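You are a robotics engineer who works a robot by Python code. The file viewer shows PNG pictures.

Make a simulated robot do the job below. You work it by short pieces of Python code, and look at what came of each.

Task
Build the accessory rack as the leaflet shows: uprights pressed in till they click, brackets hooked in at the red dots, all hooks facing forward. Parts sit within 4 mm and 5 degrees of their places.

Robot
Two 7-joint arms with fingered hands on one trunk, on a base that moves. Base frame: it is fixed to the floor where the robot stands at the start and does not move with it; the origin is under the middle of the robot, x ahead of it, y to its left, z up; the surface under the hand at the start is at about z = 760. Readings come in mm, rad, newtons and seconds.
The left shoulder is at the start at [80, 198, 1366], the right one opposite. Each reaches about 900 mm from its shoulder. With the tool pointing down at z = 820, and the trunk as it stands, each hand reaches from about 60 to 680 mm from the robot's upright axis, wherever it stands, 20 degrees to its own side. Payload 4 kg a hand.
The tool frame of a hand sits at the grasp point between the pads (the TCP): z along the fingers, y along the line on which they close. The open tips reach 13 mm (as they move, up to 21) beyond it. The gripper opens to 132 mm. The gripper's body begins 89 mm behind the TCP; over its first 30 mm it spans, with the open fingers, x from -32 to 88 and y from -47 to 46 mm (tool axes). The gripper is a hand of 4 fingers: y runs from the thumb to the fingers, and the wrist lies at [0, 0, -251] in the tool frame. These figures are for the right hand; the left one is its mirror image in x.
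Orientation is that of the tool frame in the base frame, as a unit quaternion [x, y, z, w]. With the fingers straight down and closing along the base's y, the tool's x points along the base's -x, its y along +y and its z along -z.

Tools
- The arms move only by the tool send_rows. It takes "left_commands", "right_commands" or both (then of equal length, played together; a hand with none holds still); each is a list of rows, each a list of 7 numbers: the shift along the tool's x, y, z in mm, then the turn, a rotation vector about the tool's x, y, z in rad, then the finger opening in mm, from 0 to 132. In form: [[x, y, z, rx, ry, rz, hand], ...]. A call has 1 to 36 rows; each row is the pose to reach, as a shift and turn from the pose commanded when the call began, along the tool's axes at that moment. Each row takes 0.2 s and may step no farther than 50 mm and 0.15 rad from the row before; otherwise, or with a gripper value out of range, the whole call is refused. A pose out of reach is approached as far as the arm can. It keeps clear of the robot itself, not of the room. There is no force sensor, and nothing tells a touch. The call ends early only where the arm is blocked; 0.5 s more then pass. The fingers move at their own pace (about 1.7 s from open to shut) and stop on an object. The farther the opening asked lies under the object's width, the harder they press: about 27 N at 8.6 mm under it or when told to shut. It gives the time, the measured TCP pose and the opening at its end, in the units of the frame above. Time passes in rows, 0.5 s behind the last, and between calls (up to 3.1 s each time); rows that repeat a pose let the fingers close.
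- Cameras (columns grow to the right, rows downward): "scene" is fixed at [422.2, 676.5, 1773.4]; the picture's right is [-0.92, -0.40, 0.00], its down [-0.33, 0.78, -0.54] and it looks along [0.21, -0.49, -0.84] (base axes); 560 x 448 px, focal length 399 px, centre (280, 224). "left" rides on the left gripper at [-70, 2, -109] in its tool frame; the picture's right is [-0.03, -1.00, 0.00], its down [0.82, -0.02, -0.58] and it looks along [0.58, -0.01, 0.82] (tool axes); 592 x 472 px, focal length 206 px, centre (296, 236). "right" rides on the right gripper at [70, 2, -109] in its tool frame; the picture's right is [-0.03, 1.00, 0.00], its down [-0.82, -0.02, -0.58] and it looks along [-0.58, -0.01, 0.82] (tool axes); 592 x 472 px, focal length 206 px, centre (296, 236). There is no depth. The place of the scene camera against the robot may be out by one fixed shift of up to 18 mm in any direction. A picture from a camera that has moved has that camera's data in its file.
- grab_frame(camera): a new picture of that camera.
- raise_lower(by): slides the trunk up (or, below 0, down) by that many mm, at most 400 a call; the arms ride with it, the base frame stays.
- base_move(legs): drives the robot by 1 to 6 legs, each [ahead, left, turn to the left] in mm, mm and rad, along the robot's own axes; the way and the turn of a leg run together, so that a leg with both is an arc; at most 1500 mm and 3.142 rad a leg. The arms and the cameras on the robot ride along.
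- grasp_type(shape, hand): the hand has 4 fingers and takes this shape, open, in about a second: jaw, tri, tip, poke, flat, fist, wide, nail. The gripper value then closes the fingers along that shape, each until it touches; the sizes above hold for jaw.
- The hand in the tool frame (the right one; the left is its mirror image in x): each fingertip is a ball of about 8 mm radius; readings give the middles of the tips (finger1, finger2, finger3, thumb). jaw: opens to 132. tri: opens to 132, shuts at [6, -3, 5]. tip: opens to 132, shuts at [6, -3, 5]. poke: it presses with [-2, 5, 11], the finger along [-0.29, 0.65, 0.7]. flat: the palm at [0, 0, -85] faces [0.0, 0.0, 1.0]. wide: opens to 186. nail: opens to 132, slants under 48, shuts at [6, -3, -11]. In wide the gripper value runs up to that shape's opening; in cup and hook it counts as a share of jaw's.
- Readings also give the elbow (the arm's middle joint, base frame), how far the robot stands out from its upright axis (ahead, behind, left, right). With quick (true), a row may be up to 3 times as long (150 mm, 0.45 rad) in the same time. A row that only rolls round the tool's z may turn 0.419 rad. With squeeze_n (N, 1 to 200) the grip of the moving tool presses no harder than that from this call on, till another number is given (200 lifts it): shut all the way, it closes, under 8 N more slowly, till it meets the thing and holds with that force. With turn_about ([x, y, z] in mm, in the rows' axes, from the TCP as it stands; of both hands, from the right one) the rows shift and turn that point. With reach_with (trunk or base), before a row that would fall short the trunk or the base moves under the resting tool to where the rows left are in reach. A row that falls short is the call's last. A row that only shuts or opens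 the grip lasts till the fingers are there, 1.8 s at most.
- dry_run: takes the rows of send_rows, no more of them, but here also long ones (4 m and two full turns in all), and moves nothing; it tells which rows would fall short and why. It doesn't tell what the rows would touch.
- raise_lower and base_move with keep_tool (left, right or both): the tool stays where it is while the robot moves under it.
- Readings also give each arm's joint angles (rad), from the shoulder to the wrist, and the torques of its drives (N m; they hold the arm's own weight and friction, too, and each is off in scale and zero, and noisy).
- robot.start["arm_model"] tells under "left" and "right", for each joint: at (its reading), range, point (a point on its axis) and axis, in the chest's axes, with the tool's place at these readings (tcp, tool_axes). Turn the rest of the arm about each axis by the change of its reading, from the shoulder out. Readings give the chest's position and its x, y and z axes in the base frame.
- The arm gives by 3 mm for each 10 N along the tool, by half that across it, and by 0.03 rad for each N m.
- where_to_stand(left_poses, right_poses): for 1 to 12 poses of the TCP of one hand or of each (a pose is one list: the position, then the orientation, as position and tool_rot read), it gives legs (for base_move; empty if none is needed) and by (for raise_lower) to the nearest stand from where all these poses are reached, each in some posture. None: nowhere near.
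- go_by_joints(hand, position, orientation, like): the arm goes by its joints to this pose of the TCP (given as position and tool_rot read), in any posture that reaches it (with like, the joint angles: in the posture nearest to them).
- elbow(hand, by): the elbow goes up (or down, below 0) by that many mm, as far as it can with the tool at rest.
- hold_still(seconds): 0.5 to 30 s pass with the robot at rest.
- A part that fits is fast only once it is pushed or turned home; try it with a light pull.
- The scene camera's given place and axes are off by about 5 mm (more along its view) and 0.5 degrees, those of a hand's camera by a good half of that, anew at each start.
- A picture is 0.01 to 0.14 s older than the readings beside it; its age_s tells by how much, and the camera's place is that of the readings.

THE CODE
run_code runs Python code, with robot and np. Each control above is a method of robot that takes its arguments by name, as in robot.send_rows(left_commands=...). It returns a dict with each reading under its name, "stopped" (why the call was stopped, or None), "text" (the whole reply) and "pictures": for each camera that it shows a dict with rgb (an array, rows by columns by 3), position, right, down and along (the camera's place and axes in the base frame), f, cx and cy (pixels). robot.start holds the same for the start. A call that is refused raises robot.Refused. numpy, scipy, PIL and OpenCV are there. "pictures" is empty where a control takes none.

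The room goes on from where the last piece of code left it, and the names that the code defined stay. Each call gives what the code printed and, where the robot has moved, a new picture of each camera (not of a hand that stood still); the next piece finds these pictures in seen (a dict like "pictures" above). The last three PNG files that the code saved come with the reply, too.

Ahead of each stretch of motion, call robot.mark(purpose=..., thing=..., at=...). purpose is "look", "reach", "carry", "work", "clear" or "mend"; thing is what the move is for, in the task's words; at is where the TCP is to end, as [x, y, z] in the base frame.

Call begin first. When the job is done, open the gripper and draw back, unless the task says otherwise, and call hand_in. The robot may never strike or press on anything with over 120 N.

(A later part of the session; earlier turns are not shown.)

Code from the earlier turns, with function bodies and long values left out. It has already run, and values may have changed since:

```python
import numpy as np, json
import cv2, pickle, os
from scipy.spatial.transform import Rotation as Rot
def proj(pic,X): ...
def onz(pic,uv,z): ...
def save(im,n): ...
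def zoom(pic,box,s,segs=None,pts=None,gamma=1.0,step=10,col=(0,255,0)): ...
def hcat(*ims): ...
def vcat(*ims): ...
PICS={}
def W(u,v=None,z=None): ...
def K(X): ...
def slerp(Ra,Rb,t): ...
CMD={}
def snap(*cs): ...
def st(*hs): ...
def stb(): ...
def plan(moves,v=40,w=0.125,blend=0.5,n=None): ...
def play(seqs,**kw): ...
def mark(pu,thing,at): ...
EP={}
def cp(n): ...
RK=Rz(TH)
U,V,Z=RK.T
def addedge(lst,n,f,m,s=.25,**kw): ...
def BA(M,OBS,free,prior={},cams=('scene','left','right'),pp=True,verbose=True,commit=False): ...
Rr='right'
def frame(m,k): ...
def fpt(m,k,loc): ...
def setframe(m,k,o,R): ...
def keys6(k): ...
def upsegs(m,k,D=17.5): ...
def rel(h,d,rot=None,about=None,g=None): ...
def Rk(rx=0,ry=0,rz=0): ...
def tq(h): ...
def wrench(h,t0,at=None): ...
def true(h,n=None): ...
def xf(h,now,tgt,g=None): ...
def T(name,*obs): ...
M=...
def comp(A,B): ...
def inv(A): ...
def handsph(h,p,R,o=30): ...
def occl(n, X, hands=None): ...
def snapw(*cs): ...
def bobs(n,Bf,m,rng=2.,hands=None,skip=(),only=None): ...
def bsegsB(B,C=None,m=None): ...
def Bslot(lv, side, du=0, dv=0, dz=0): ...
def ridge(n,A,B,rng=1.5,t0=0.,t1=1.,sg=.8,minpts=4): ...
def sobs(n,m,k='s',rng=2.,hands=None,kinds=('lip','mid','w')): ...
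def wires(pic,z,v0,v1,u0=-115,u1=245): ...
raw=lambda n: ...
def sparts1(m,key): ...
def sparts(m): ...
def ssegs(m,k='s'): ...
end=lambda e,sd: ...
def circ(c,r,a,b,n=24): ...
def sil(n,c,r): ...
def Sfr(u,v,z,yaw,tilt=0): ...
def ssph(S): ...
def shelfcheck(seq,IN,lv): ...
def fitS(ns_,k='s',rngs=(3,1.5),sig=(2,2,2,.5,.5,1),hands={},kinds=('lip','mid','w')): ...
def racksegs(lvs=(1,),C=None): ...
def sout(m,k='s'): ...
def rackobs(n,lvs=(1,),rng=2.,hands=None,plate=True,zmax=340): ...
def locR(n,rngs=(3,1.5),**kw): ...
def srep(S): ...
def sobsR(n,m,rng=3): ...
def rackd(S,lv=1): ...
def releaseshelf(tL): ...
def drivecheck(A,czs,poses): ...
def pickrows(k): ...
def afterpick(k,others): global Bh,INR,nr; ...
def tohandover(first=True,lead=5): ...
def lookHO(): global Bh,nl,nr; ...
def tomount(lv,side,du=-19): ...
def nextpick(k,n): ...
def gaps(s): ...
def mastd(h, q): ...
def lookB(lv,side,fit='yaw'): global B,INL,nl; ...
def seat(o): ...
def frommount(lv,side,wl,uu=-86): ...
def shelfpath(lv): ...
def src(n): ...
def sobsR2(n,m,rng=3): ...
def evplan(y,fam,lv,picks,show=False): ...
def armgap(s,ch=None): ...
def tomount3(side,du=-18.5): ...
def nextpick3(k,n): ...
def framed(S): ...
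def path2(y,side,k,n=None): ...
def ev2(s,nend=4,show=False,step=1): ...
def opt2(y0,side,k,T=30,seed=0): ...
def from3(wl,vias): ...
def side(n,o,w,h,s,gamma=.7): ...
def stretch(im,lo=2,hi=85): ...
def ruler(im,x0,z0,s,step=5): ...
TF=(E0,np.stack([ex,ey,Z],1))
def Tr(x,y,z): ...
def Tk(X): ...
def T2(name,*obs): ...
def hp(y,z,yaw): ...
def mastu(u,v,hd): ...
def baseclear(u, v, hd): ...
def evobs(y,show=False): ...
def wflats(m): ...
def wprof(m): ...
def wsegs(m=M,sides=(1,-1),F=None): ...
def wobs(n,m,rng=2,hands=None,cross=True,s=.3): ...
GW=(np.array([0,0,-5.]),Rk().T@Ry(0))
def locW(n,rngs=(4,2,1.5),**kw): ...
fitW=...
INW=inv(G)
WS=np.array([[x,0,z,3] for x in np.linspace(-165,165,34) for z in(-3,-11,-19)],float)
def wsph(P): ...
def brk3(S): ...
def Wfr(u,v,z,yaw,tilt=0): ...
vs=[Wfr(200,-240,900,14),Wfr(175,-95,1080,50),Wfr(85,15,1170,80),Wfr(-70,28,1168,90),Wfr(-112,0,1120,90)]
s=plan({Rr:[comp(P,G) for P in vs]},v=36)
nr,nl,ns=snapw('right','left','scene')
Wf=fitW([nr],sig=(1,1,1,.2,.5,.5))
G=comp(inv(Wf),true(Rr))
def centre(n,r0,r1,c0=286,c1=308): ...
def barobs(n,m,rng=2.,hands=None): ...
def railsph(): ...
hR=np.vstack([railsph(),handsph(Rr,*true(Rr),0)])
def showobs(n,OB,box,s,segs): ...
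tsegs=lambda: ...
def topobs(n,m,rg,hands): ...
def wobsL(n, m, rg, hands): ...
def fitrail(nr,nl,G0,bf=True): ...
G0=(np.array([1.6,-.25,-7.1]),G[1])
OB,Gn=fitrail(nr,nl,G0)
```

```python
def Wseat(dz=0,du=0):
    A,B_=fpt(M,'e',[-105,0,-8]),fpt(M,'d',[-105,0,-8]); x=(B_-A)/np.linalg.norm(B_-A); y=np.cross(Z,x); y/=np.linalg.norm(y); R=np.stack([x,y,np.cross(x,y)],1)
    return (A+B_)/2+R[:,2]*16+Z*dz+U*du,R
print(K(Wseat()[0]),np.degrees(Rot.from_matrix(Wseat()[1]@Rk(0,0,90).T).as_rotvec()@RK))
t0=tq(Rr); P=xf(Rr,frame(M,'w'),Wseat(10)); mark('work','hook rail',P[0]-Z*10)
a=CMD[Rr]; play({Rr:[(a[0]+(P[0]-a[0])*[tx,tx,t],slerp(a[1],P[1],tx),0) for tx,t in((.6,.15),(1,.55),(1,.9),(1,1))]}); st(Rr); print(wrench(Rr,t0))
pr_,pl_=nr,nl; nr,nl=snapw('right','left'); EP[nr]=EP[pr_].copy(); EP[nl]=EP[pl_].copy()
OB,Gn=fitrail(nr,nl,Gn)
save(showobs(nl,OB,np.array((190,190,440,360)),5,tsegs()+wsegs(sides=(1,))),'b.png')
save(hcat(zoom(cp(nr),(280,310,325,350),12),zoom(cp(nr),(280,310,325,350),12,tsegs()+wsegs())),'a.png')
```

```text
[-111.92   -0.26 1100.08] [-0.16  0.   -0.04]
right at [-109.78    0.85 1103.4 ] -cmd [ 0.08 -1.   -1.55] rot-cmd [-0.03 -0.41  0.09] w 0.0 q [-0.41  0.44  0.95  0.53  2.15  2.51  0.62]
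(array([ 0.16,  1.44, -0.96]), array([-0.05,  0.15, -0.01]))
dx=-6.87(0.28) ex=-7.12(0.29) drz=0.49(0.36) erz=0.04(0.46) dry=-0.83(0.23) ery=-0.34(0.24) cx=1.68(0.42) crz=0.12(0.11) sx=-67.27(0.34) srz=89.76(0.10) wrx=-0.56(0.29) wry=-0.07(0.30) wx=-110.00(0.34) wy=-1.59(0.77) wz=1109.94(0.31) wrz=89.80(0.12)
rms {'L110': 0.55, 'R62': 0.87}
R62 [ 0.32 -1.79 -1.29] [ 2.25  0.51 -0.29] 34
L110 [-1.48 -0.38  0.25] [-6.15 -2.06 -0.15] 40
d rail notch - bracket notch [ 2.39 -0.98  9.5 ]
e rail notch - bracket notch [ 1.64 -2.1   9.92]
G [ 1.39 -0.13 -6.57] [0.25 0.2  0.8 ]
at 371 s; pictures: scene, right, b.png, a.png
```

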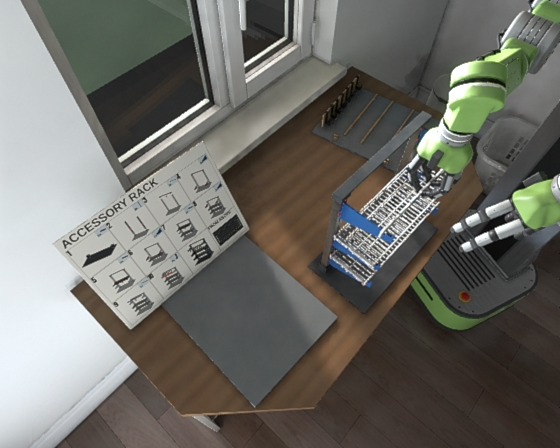

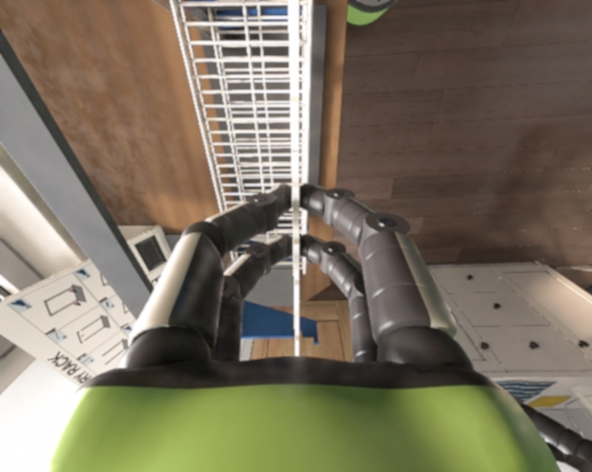

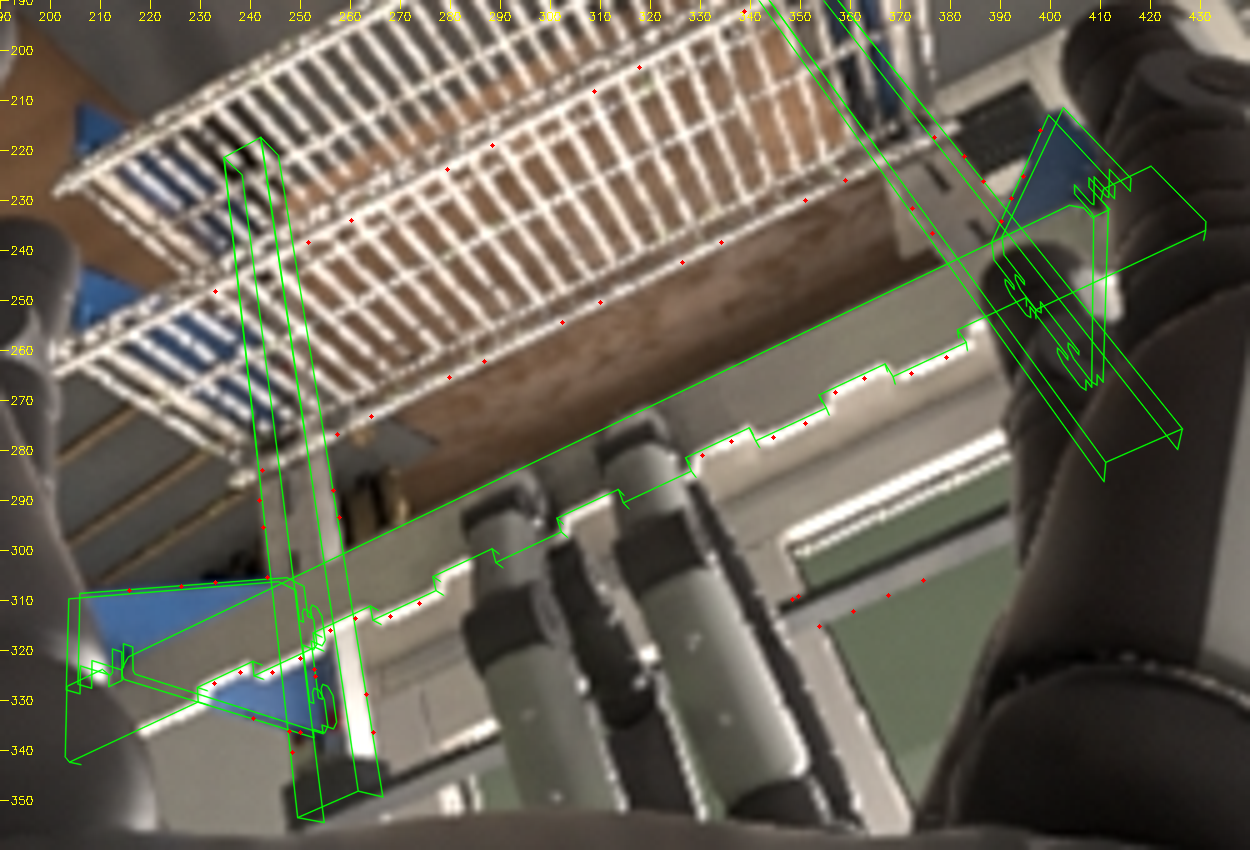

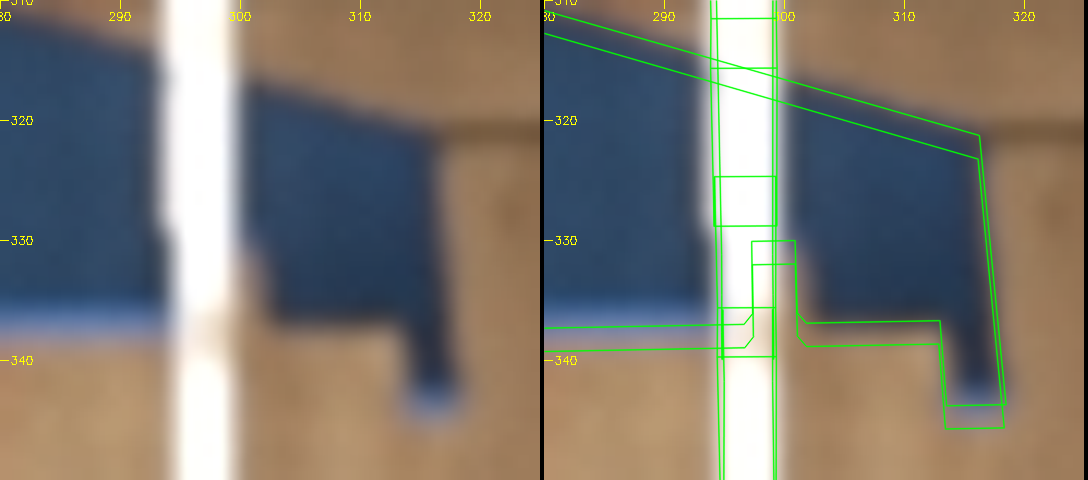

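```python
play({Rr:[(*rel(Rr,d,rot=[0,0,.14])[:2],0) for d in([-1,.9,-.7],[-1.7,1.1,-2.5],[-1.8,1.1,-4.5])]}); st(Rr); print(wrench(Rr,t0))
def lookW():
    global nr,nl,OB,Gn
    pr_,pl_=nr,nl; nr,nl=snapw('right','left'); EP[nr]=EP[pr_].copy(); EP[nl]=EP[pl_].copy()
    OB,Gn=fitrail(nr,nl,Gn)
    save(showobs(nl,OB,np.array((190,190,440,360)),5,tsegs()+wsegs(sides=(1,))),'b.png')
    save(hcat(zoom(cp(nr),(280,315,325,358),12),zoom(cp(nr),(280,315,325,358),12,tsegs()+wsegs())),'a.png')
lookW()
```

```text
right at [-112.71    3.61 1099.5 ] -cmd [-1.05  0.67 -0.95] rot-cmd [-0.03 -0.41 -0.05] w 0.0 q [-0.41  0.44  0.93  0.54  2.16  2.5   0.64]
(array([ 0.25,  1.11, -0.88]), array([ 0.03,  0.1 , -0.02]))
dx=-6.95(0.28) ex=-7.06(0.29) drz=0.33(0.36) erz=0.17(0.46) dry=-0.77(0.24) ery=-0.43(0.25) cx=1.67(0.43) crz=0.12(0.11) sx=-67.34(0.34) srz=89.70(0.10) wrx=-0.44(0.30) wry=-0.32(0.30) wx=-112.34(0.34) wy=-0.21(0.75) wz=1105.33(0.32) wrz=89.99(0.12)
rms {'L111': 0.61, 'R63': 0.98}
R63 [ 0.37 -2.13 -0.97] [ 0.36 -1.29 -2.15] 33
L111 [-1.36 -0.61  0.21] [-4.39 -1.96 -0.18] 39
d rail notch - bracket notch [-0.36  0.17  5.4 ]
e rail notch - bracket notch [-0.22 -0.42  4.88]
G [ 1.08 -0.18 -6.03] [0.21 0.59 0.5 ]
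at 372 s; pictures: scene, right, b.png, a.png
```

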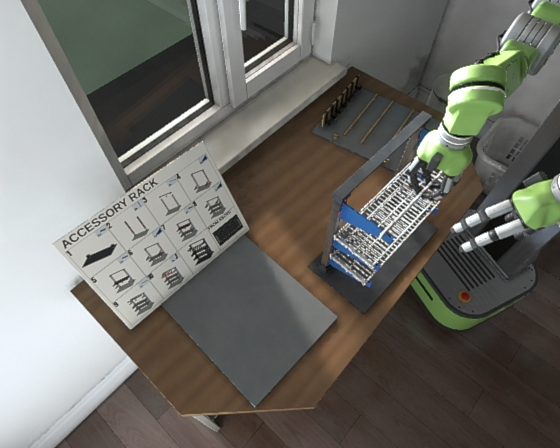

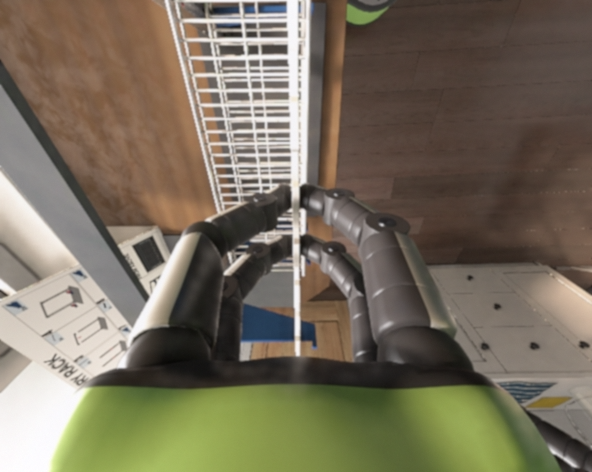

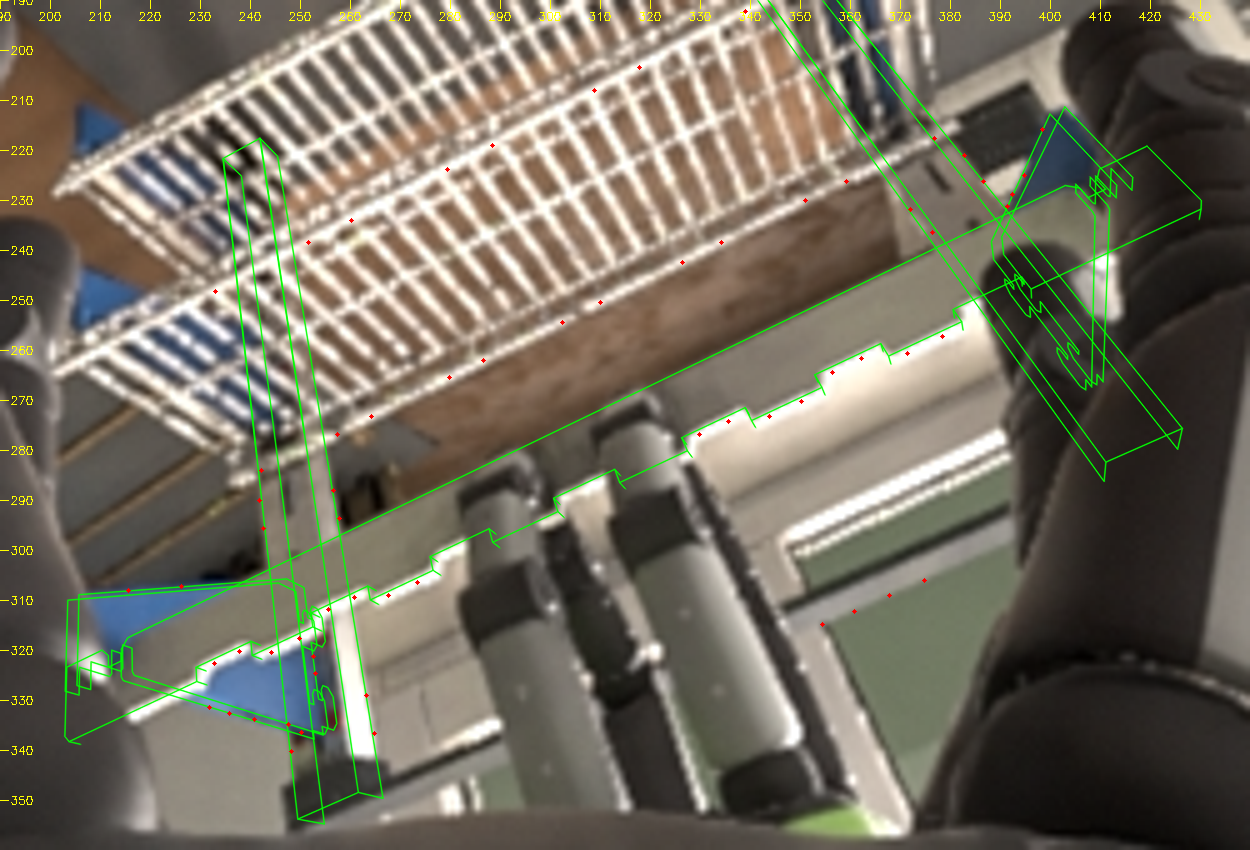

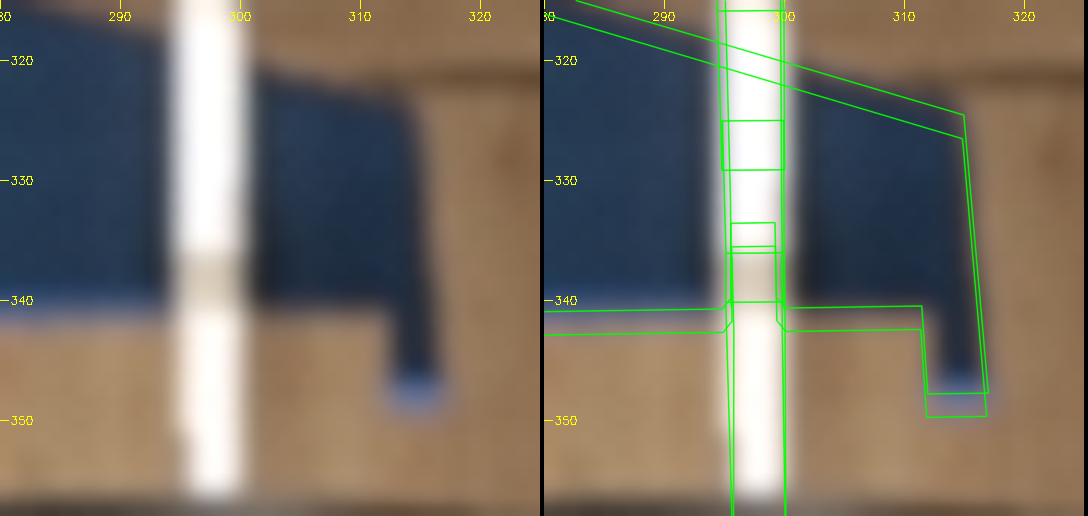

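```python
play({Rr:[(*rel(Rr,d)[:2],0) for d in([0,0,-2],[0,0,-5],[0,0,-7.3],[0,0,-8])]}); st(Rr); print(wrench(Rr,t0)); lookW()
```

```text
right at [-112.53    2.82 1094.4 ] -cmd [-0.87 -0.12  1.95] rot-cmd [-0.15 -0.19 -0.05] w 0.0 q [-0.41  0.45  0.91  0.55  2.17  2.48  0.65]
(array([-1.94,  3.09, -3.06]), array([-0.29, -0.22, -0.07]))
dx=-6.96(0.28) ex=-7.02(0.29) drz=0.15(0.37) erz=0.07(0.46) dry=-0.56(0.25) ery=-0.56(0.25) cx=1.71(0.44) crz=0.08(0.11) sx=-67.37(0.36) srz=89.74(0.10) wrx=-0.45(0.30) wry=-0.04(0.30) wx=-112.39(0.34) wy=0.26(0.76) wz=1099.26(0.33) wrz=90.16(0.13)
rms {'L112': 0.52, 'R64': 0.82}
R64 [ 0.32 -1.41 -1.06] [-0.32 -1.48 -0.47] 28
L112 [-1.5  -0.65  0.25] [-4.56 -1.96  0.59] 37
d rail notch - bracket notch [-0.84  0.25 -1.54]
e rail notch - bracket notch [ 0.04 -0.19 -0.49]
G [ 1.14 -0.17 -6.16] [0.31 0.61 0.5 ]
at 373 s; pictures: scene, right, b.png, a.png
```

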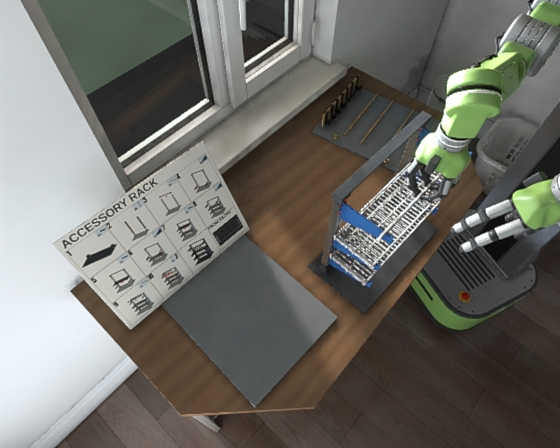

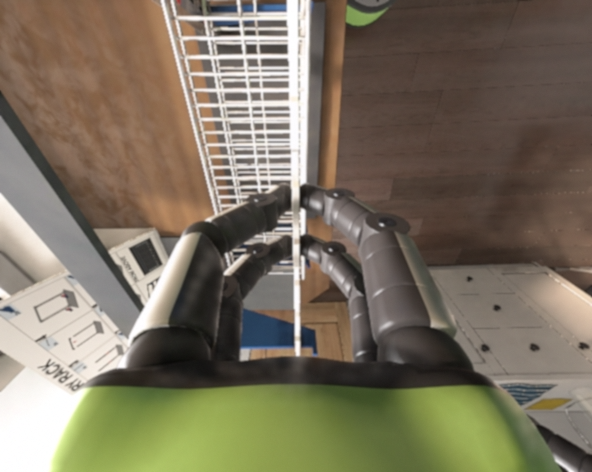

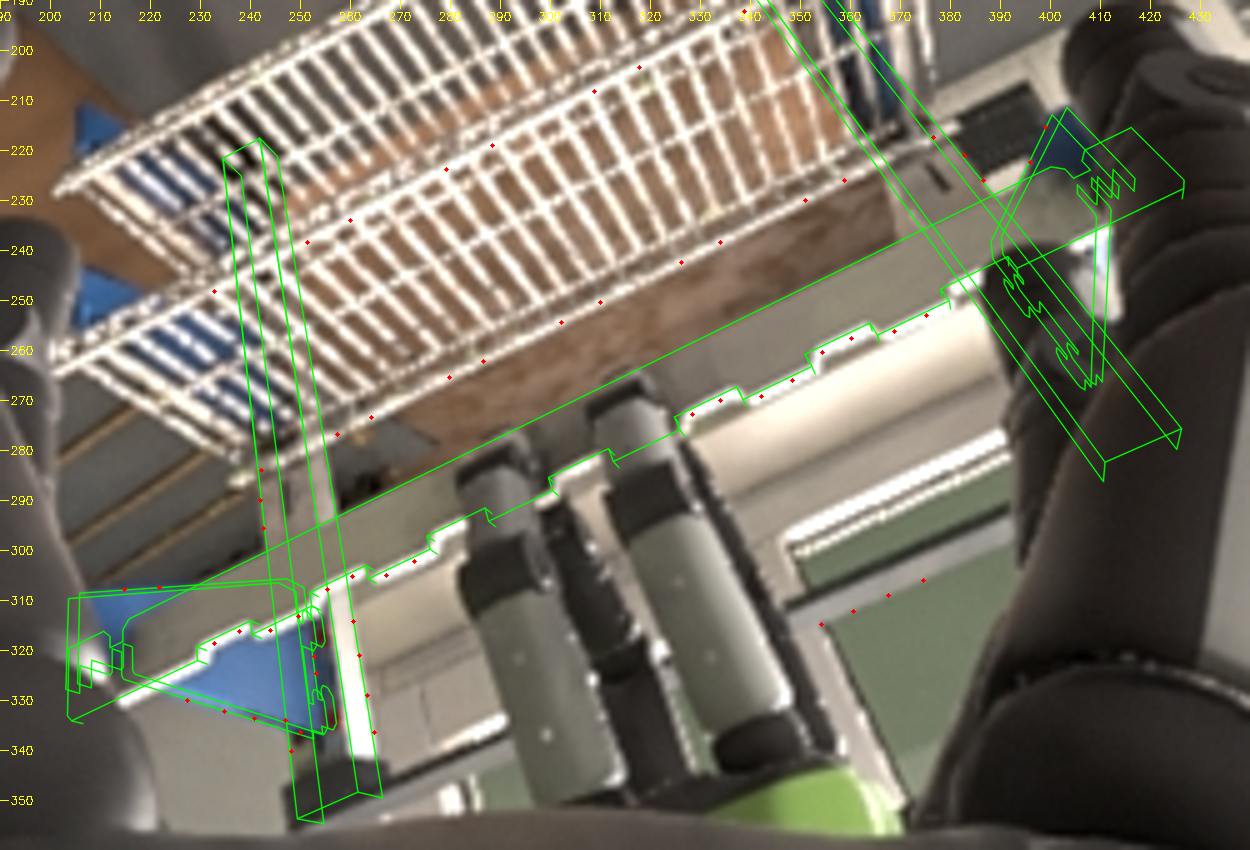

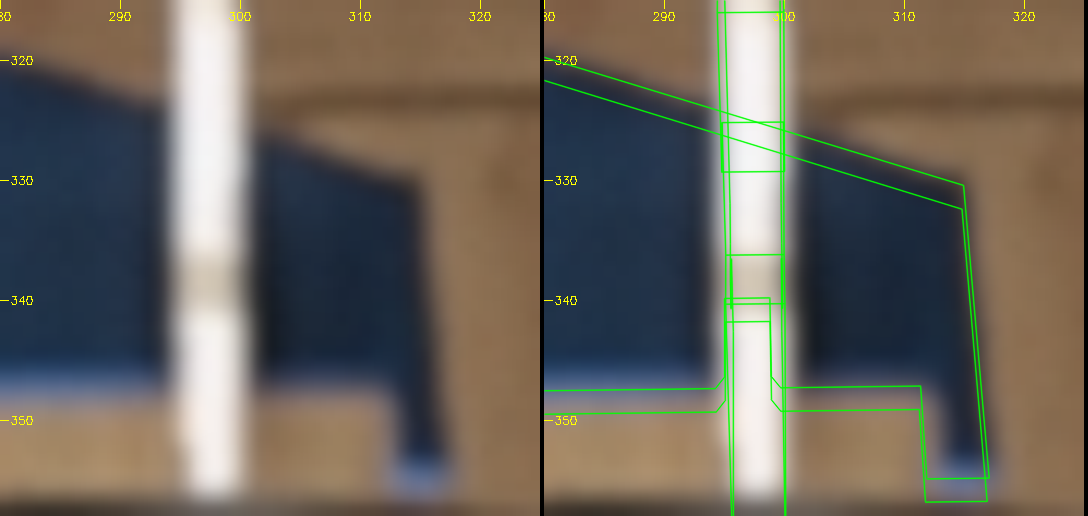

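```python
play({Rr:[(*rel(Rr,d)[:2],0) for d in([0,0,-1.5],[0,0,-2.5])]}); st(Rr); print(wrench(Rr,t0)); lookW()
```

```text
right at [-112.61    2.47 1094.2 ] -cmd [-0.95 -0.47  4.25] rot-cmd [-0.34 -0.06 -0.05] w 0.0 q [-0.41  0.45  0.93  0.52  2.19  2.46  0.67]
(array([-0.33,  1.24, -6.27]), array([-0.07, -0.02, -0.07]))
dx=-6.97(0.28) ex=-7.03(0.29) drz=0.26(0.37) erz=0.09(0.46) dry=-0.59(0.25) ery=-0.56(0.25) cx=1.80(0.44) crz=0.09(0.11) sx=-67.40(0.36) srz=89.73(0.10) wrx=-0.40(0.30) wry=-0.02(0.30) wx=-112.45(0.34) wy=0.05(0.76) wz=1099.29(0.33) wrz=90.15(0.13)
rms {'L113': 0.55, 'R65': 0.86}
R65 [ 0.22 -1.36 -1.09] [ 1.43 -2.05 -1.04] 28
L113 [-1.61 -0.57  0.36] [-4.23 -2.1   0.24] 37
d rail notch - bracket notch [-0.88  0.27 -1.42]
e rail notch - bracket notch [-0.05 -0.35 -0.49]
G [ 1.24 -0.18 -6.35] [0.31 0.57 0.45]
at 373 s; pictures: scene, b.png, a.png
```

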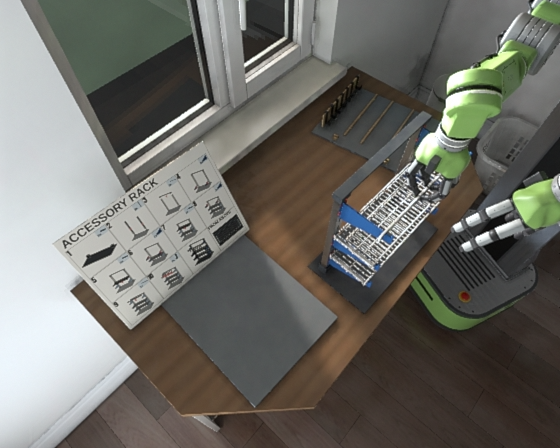

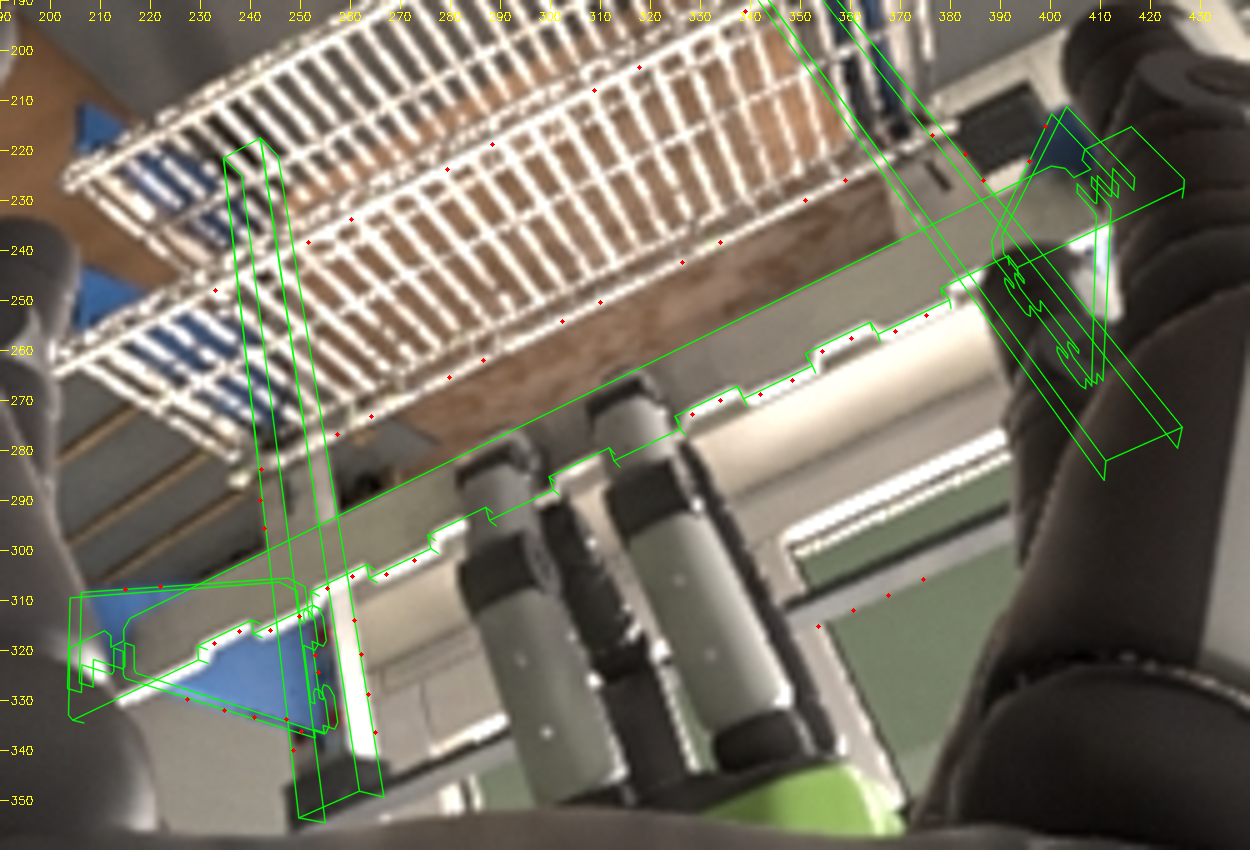

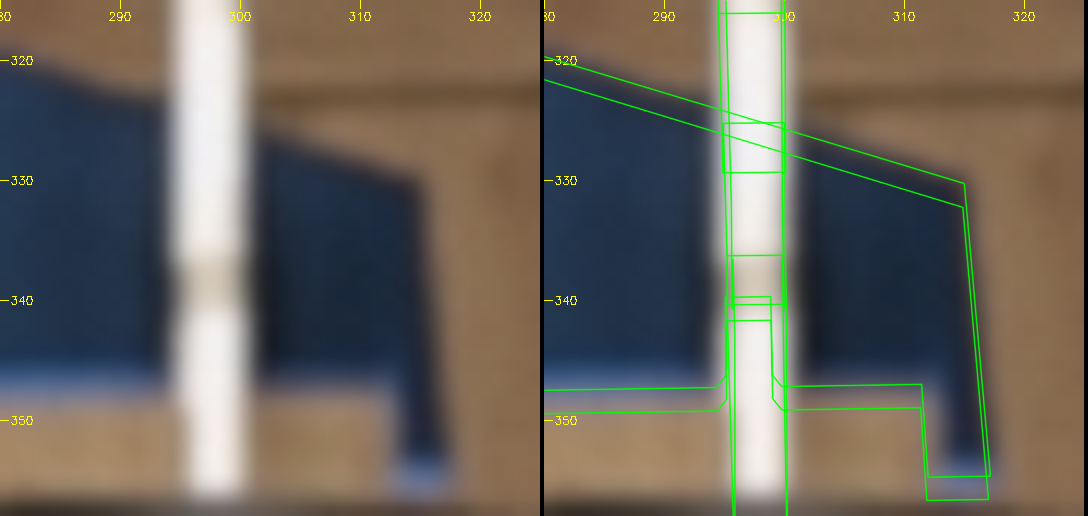

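```python
rows=[]
for n in('L108','L111','L112','L113'):
    rows.append(hcat(zoom(cp(n),(192,205,250,270),5),zoom(cp(n),(322,132,385,197),5)))
save(vcat(hcat(*rows[:2]),hcat(*rows[2:])),'a.png')
n2,=snap('left'); save(hcat(zoom(cp(n2),(192,205,250,270),5),zoom(cp(n2),(322,132,385,197),5)),'b.png')
```

```text
at 373 s; pictures: a.png, b.png
```

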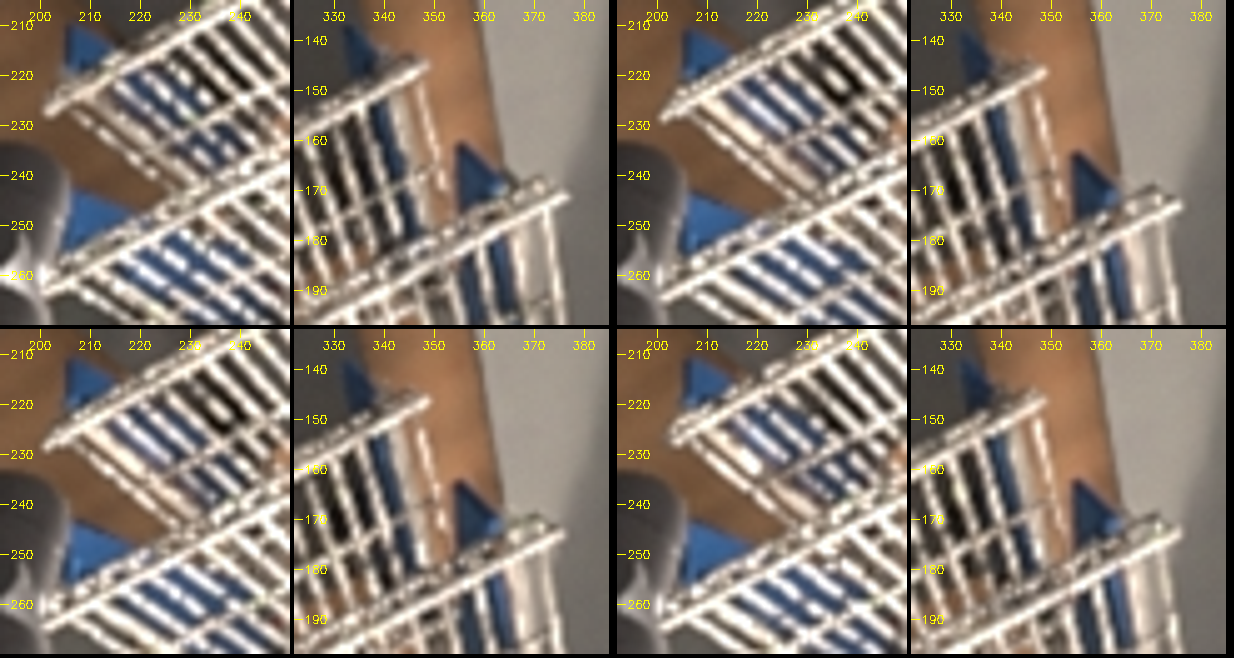

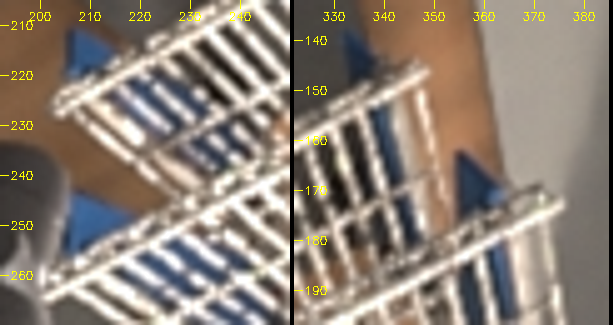

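```python
WF=frame(M,'w')
save(hcat(zoom(cp('R57'),(60,250,400,365),3,gamma=.7)),'a.png')
save(hcat(zoom(cp('S41'),(270,30,400,140),7,gamma=.7)),'b.png')
save(hcat(zoom(cp('R55'),(380,0,592,400),2,gamma=.7),zoom(cp('L103'),(90,0,330,330),3,gamma=.7)),'c.png')
```

```text
at 373 s; pictures: a.png, b.png, c.png
```

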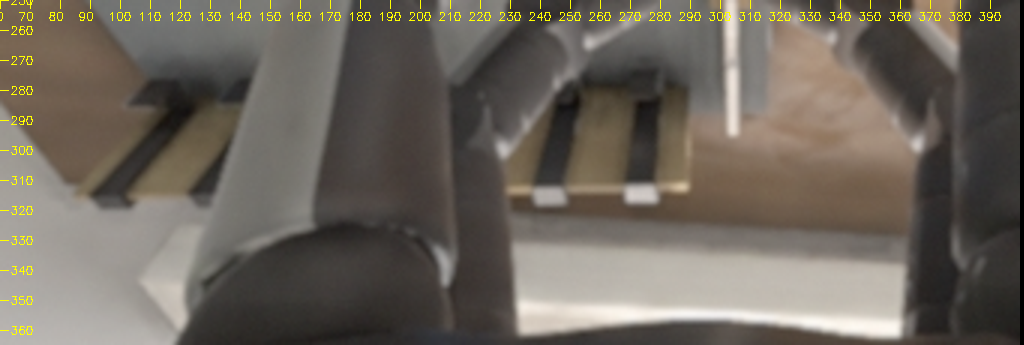

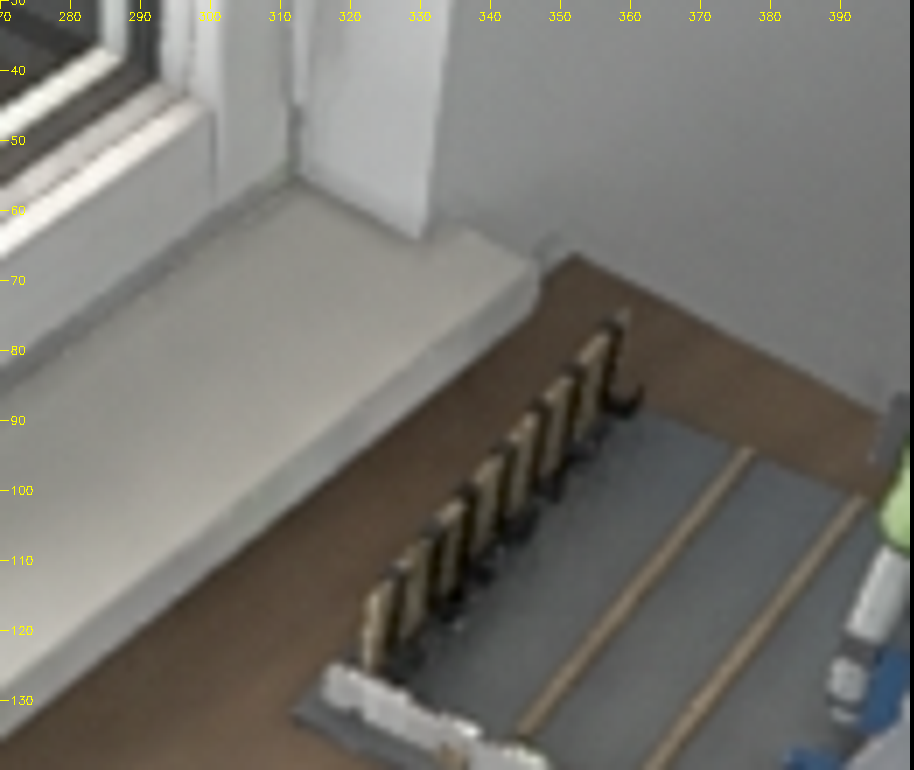

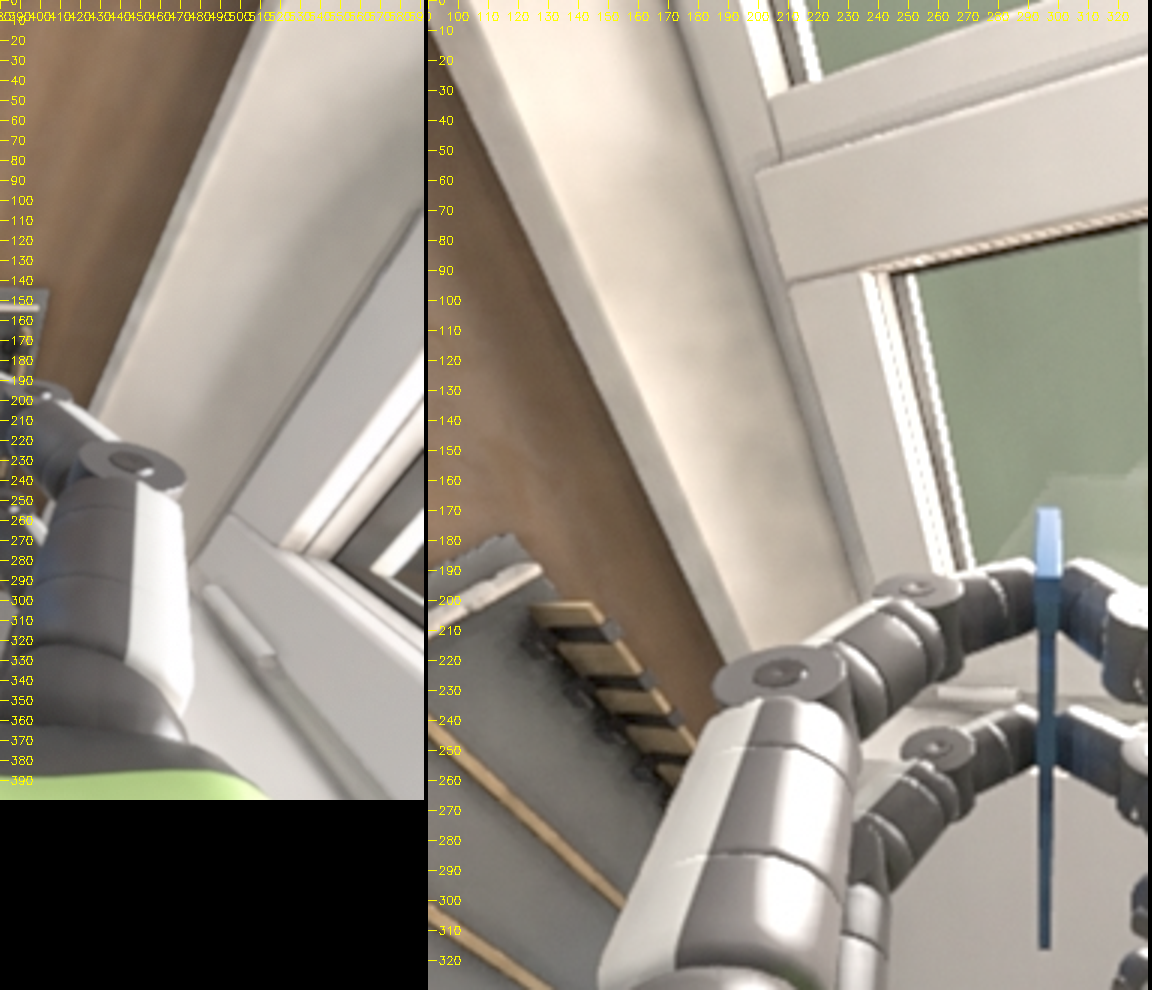

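```python
T('sill top corner',('S41',(346.5,68)),('R57',(106.5,345)))
T('sill bottom corner',('S41',(346.3,74.5)),('R57',(119,326)))
Xs=T('table corner',('S41',(352,66.3)),('R57',(85,314)))
for z in (830,840): print(z,'wall reveal',K(onz(cp('S41'),(330,64),z)).round(),'sill top edge',[K(onz(cp('L103'),uv,z)).round() for uv in((120,28),(190,200))],[K(onz(cp('S41'),uv,z)).round() for uv in((346.5,68),(275,124))])
M.update(hW=12.,hD=10.3,hT=2.5,hH=47.5,hJ=18.7,hL=14.7,hB=9.)
for j in range(7): setframe(M,'k%d'%j,Tr(324.8,-40-37.7*j,825.5),TF[1])
def hprof(m):
    d,t,H_,J,L_,B_=m['hD']/2,m['hT'],m['hH'],m['hJ'],m['hL'],m['hB']
    return [(-d,0),(d,0),(d,-B_),(d-t,-B_),(d-t,-t),(-d+t,-t),(-d+t,-H_),(-d-J,-H_),(-d-J,-H_+L_),(-d-J+t,-H_+L_),(-d-J+t,-H_+t),(-d,-H_+t)]
def hsegs(F,m=M,sides=(1,-1)):
    P=hprof(m); f=lambda p,sd:F[0]+F[1]@[p[0],sd*m['hW']/2,p[1]]
    return [(f(P[i-1],sd),f(P[i],sd)) for i in range(len(P)) for sd in sides]+[(f(P[i],1),f(P[i],-1)) for i in(0,1,7,8,9)]
allh=lambda js=range(7),**kw:sum([hsegs(frame(M,'k%d'%j),**kw) for j in js],[])
save(vcat(zoom(cp('R15'),(240,280,400,362),5,allh(range(4,7)),gamma=.55),zoom(cp('R15'),(465,280,592,372),6,allh(range(2),sides=(-1,)),gamma=.55)),'a.png')
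save(vcat(zoom(cp('R23'),(240,265,380,345),6,allh(),gamma=.55),zoom(cp('R58'),(30,305,130,380),6,allh(range(4,7)),gamma=.55)),'b.png')
```

```text
sill top corner [ 459.7 -499.   831. ] [array([-0.2,  0.3]), array([-1.3,  0.5])]
sill bottom corner [ 455.4 -498.3  805.4] [array([-0.2,  0.3]), array([-1.1,  0.5])]
table corner [ 500.2 -597.3  765. ] [array([-0.5,  0.6]), array([-2.2,  0.6])]
830 wall reveal [ 520. -478.  830.] sill top edge [array([453., -12., 830.]), array([ 454., -288.,  830.])] [array([ 461., -502.,  830.]), array([ 448., -109.,  830.])]
840 wall reveal [ 512. -467.  840.] sill top edge [array([444., -16., 840.]), array([ 445., -285.,  840.])] [array([ 453., -491.,  840.]), array([ 441., -102.,  840.])]
at 373 s; pictures: a.png, b.png
```

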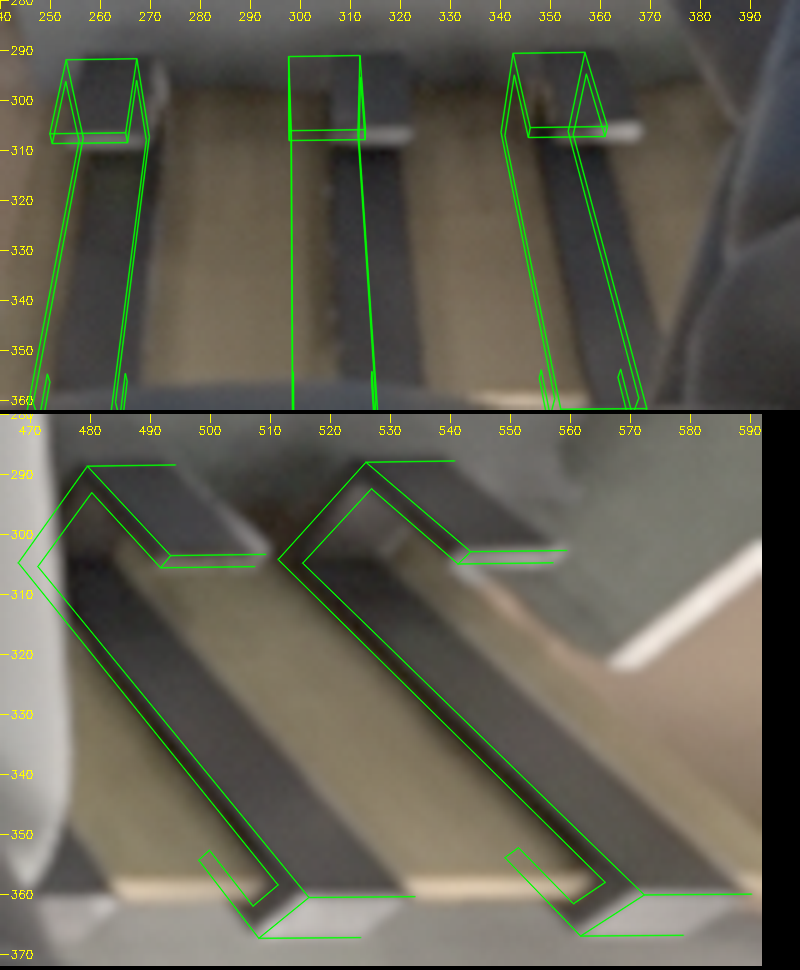

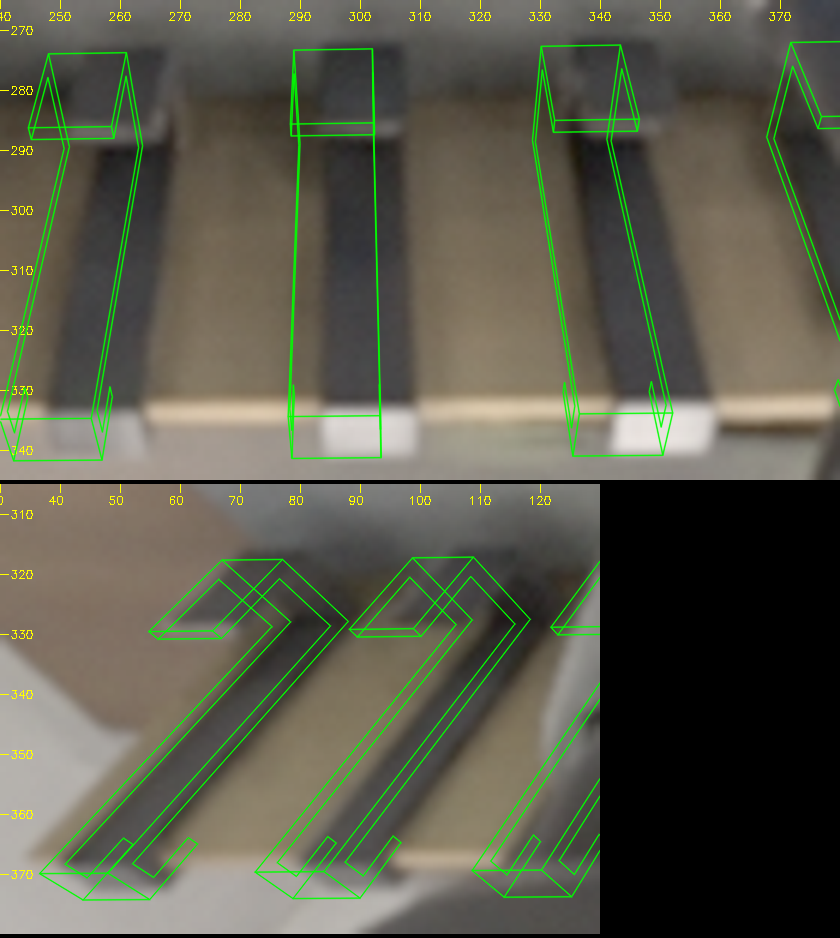

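```python
def hobs(n,k,m,rng=2,hands=None,parts=None,Hh=356):
    ob=[]; c=cp(n); o,R=frame(m,k); cl=R.T@(c['position']-o)
    def vis(X): q=proj(c,X); return 4<q[0]<c['rgb'].shape[1]-4 and 4<q[1]<Hh and (X-c['position'])@c['along']>20 and not occl(n,X,hands)
    E={}
    for sd in(1,-1):
        seen_=cl[1]*sd>m['hW']/2   # that side face is in view
        E['shank',sd]=lambda m,sd=sd,s_=seen_:([-m['hD']/2+m['hT']*s_,sd*m['hW']/2,-6],[-m['hD']/2+m['hT']*s_,sd*m['hW']/2,-26])
        E['topside',sd]=lambda m,sd=sd:([-m['hD']/2+1,sd*m['hW']/2,0],[m['hD']/2-1,sd*m['hW']/2,0])
        E['topend',sd]=lambda m,sd=sd:([sd*m['hD']/2,-m['hW']/2+2,0],[sd*m['hD']/2,m['hW']/2-2,0])
    E['lip',0]=lambda m:([-m['hD']/2-m['hJ'],-4,-m['hH']+m['hL']],[-m['hD']/2-m['hJ'],4,-m['hH']+m['hL']])
    E['jbot',0]=lambda m:([-m['hD']/2-m['hJ'],-4,-m['hH']],[-m['hD']/2-m['hJ'],4,-m['hH']])
    for key,g in E.items():
        if parts and key[0] not in parts: continue
        f=lambda m,g=g:tuple(fpt(m,k,x) for x in g(m)); A,B_=f(m)
        if vis(A) and vis(B_) and np.linalg.norm(proj(c,A)-proj(c,B_))>2.5: addedge(ob,n,f,m,s=.4,rng=rng if key[0] in('shank','topside') else min(rng,2),t0=0,t1=1)
    return ob
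for j,y in enumerate((-40.1,-77.7,-110.5,-148.5,-184,-219.7,-262.5)): setframe(M,'k%d'%j,Tr(324.8,y,825.5),TF[1])
PP=['R13','R14','R15','R17','R22','R23','R31','R32','R18','R21','L50','R57','R58','R46']
for rg in(3,2,1.5):
    OB=sum([hobs(n,'k%d'%j,M,rg) for n in PP for j in range(7)],[])
    pr={}
    for j in range(7):
        k='k%d'%j; pr.update({k+'x':(M[k+'x'],3),k+'y':(M[k+'y'],3),k+'z':(825.5,.7)})
    m,rs=BA(M,OB,list(pr)+['hW','hD','hH','hL','hJ'],pr,cams=(),pp=None,verbose=rg<2); M.update(m)
print(len(OB),[Tk(frame(M,'k%d'%j)[0]).round(1).tolist() for j in range(7)])
save(vcat(zoom(cp('R15'),(240,280,400,362),5,allh(range(4,7)),gamma=.55),zoom(cp('R15'),(465,280,592,372),6,allh(range(2),sides=(-1,)),gamma=.55)),'a.png')
save(vcat(zoom(cp('R23'),(240,265,380,345),6,allh(),gamma=.55),zoom(cp('R46'),(215,295,385,345),6,allh(),gamma=.55)),'b.png')
```

```text
k0x=366.45(0.08) k0y=-274.60(0.06) k0z=825.39(0.08) k1x=373.14(0.09) k1y=-311.67(0.06) k1z=825.36(0.08) k2x=378.04(0.12) k2y=-344.22(0.06) k2z=825.70(0.11) k3x=385.32(0.17) k3y=-382.00(0.07) k3z=825.35(0.14) k4x=391.43(0.19) k4y=-417.88(0.08) k4z=825.56(0.14) k5x=397.87(0.17) k5y=-452.80(0.07) k5z=825.07(0.14) k6x=405.95(0.17) k6y=-494.05(0.08) k6z=824.26(0.12) hW=12.58(0.05) hD=10.80(0.09) hH=47.65(0.13) hL=15.84(0.09) hJ=19.07(0.12)
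rms {'L50': 1.16, 'R13': 0.86, 'R14': 1.17, 'R15': 1.57, 'R17': 1.21, 'R18': 2.08, 'R21': 1.79, 'R22': 1.62, 'R23': 1.36, 'R31': 1.91, 'R32': 1.58, 'R46': 0.75, 'R57': 1.7, 'R58': 2.04}
369 [[324.7, -40.1, 825.4], [324.9, -77.7, 825.4], [324.0, -110.6, 825.7], [324.6, -149.1, 825.3], [324.4, -185.5, 825.6], [324.6, -221.0, 825.1], [325.4, -263.0, 824.3]]
at 373 s; pictures: a.png, b.png
```

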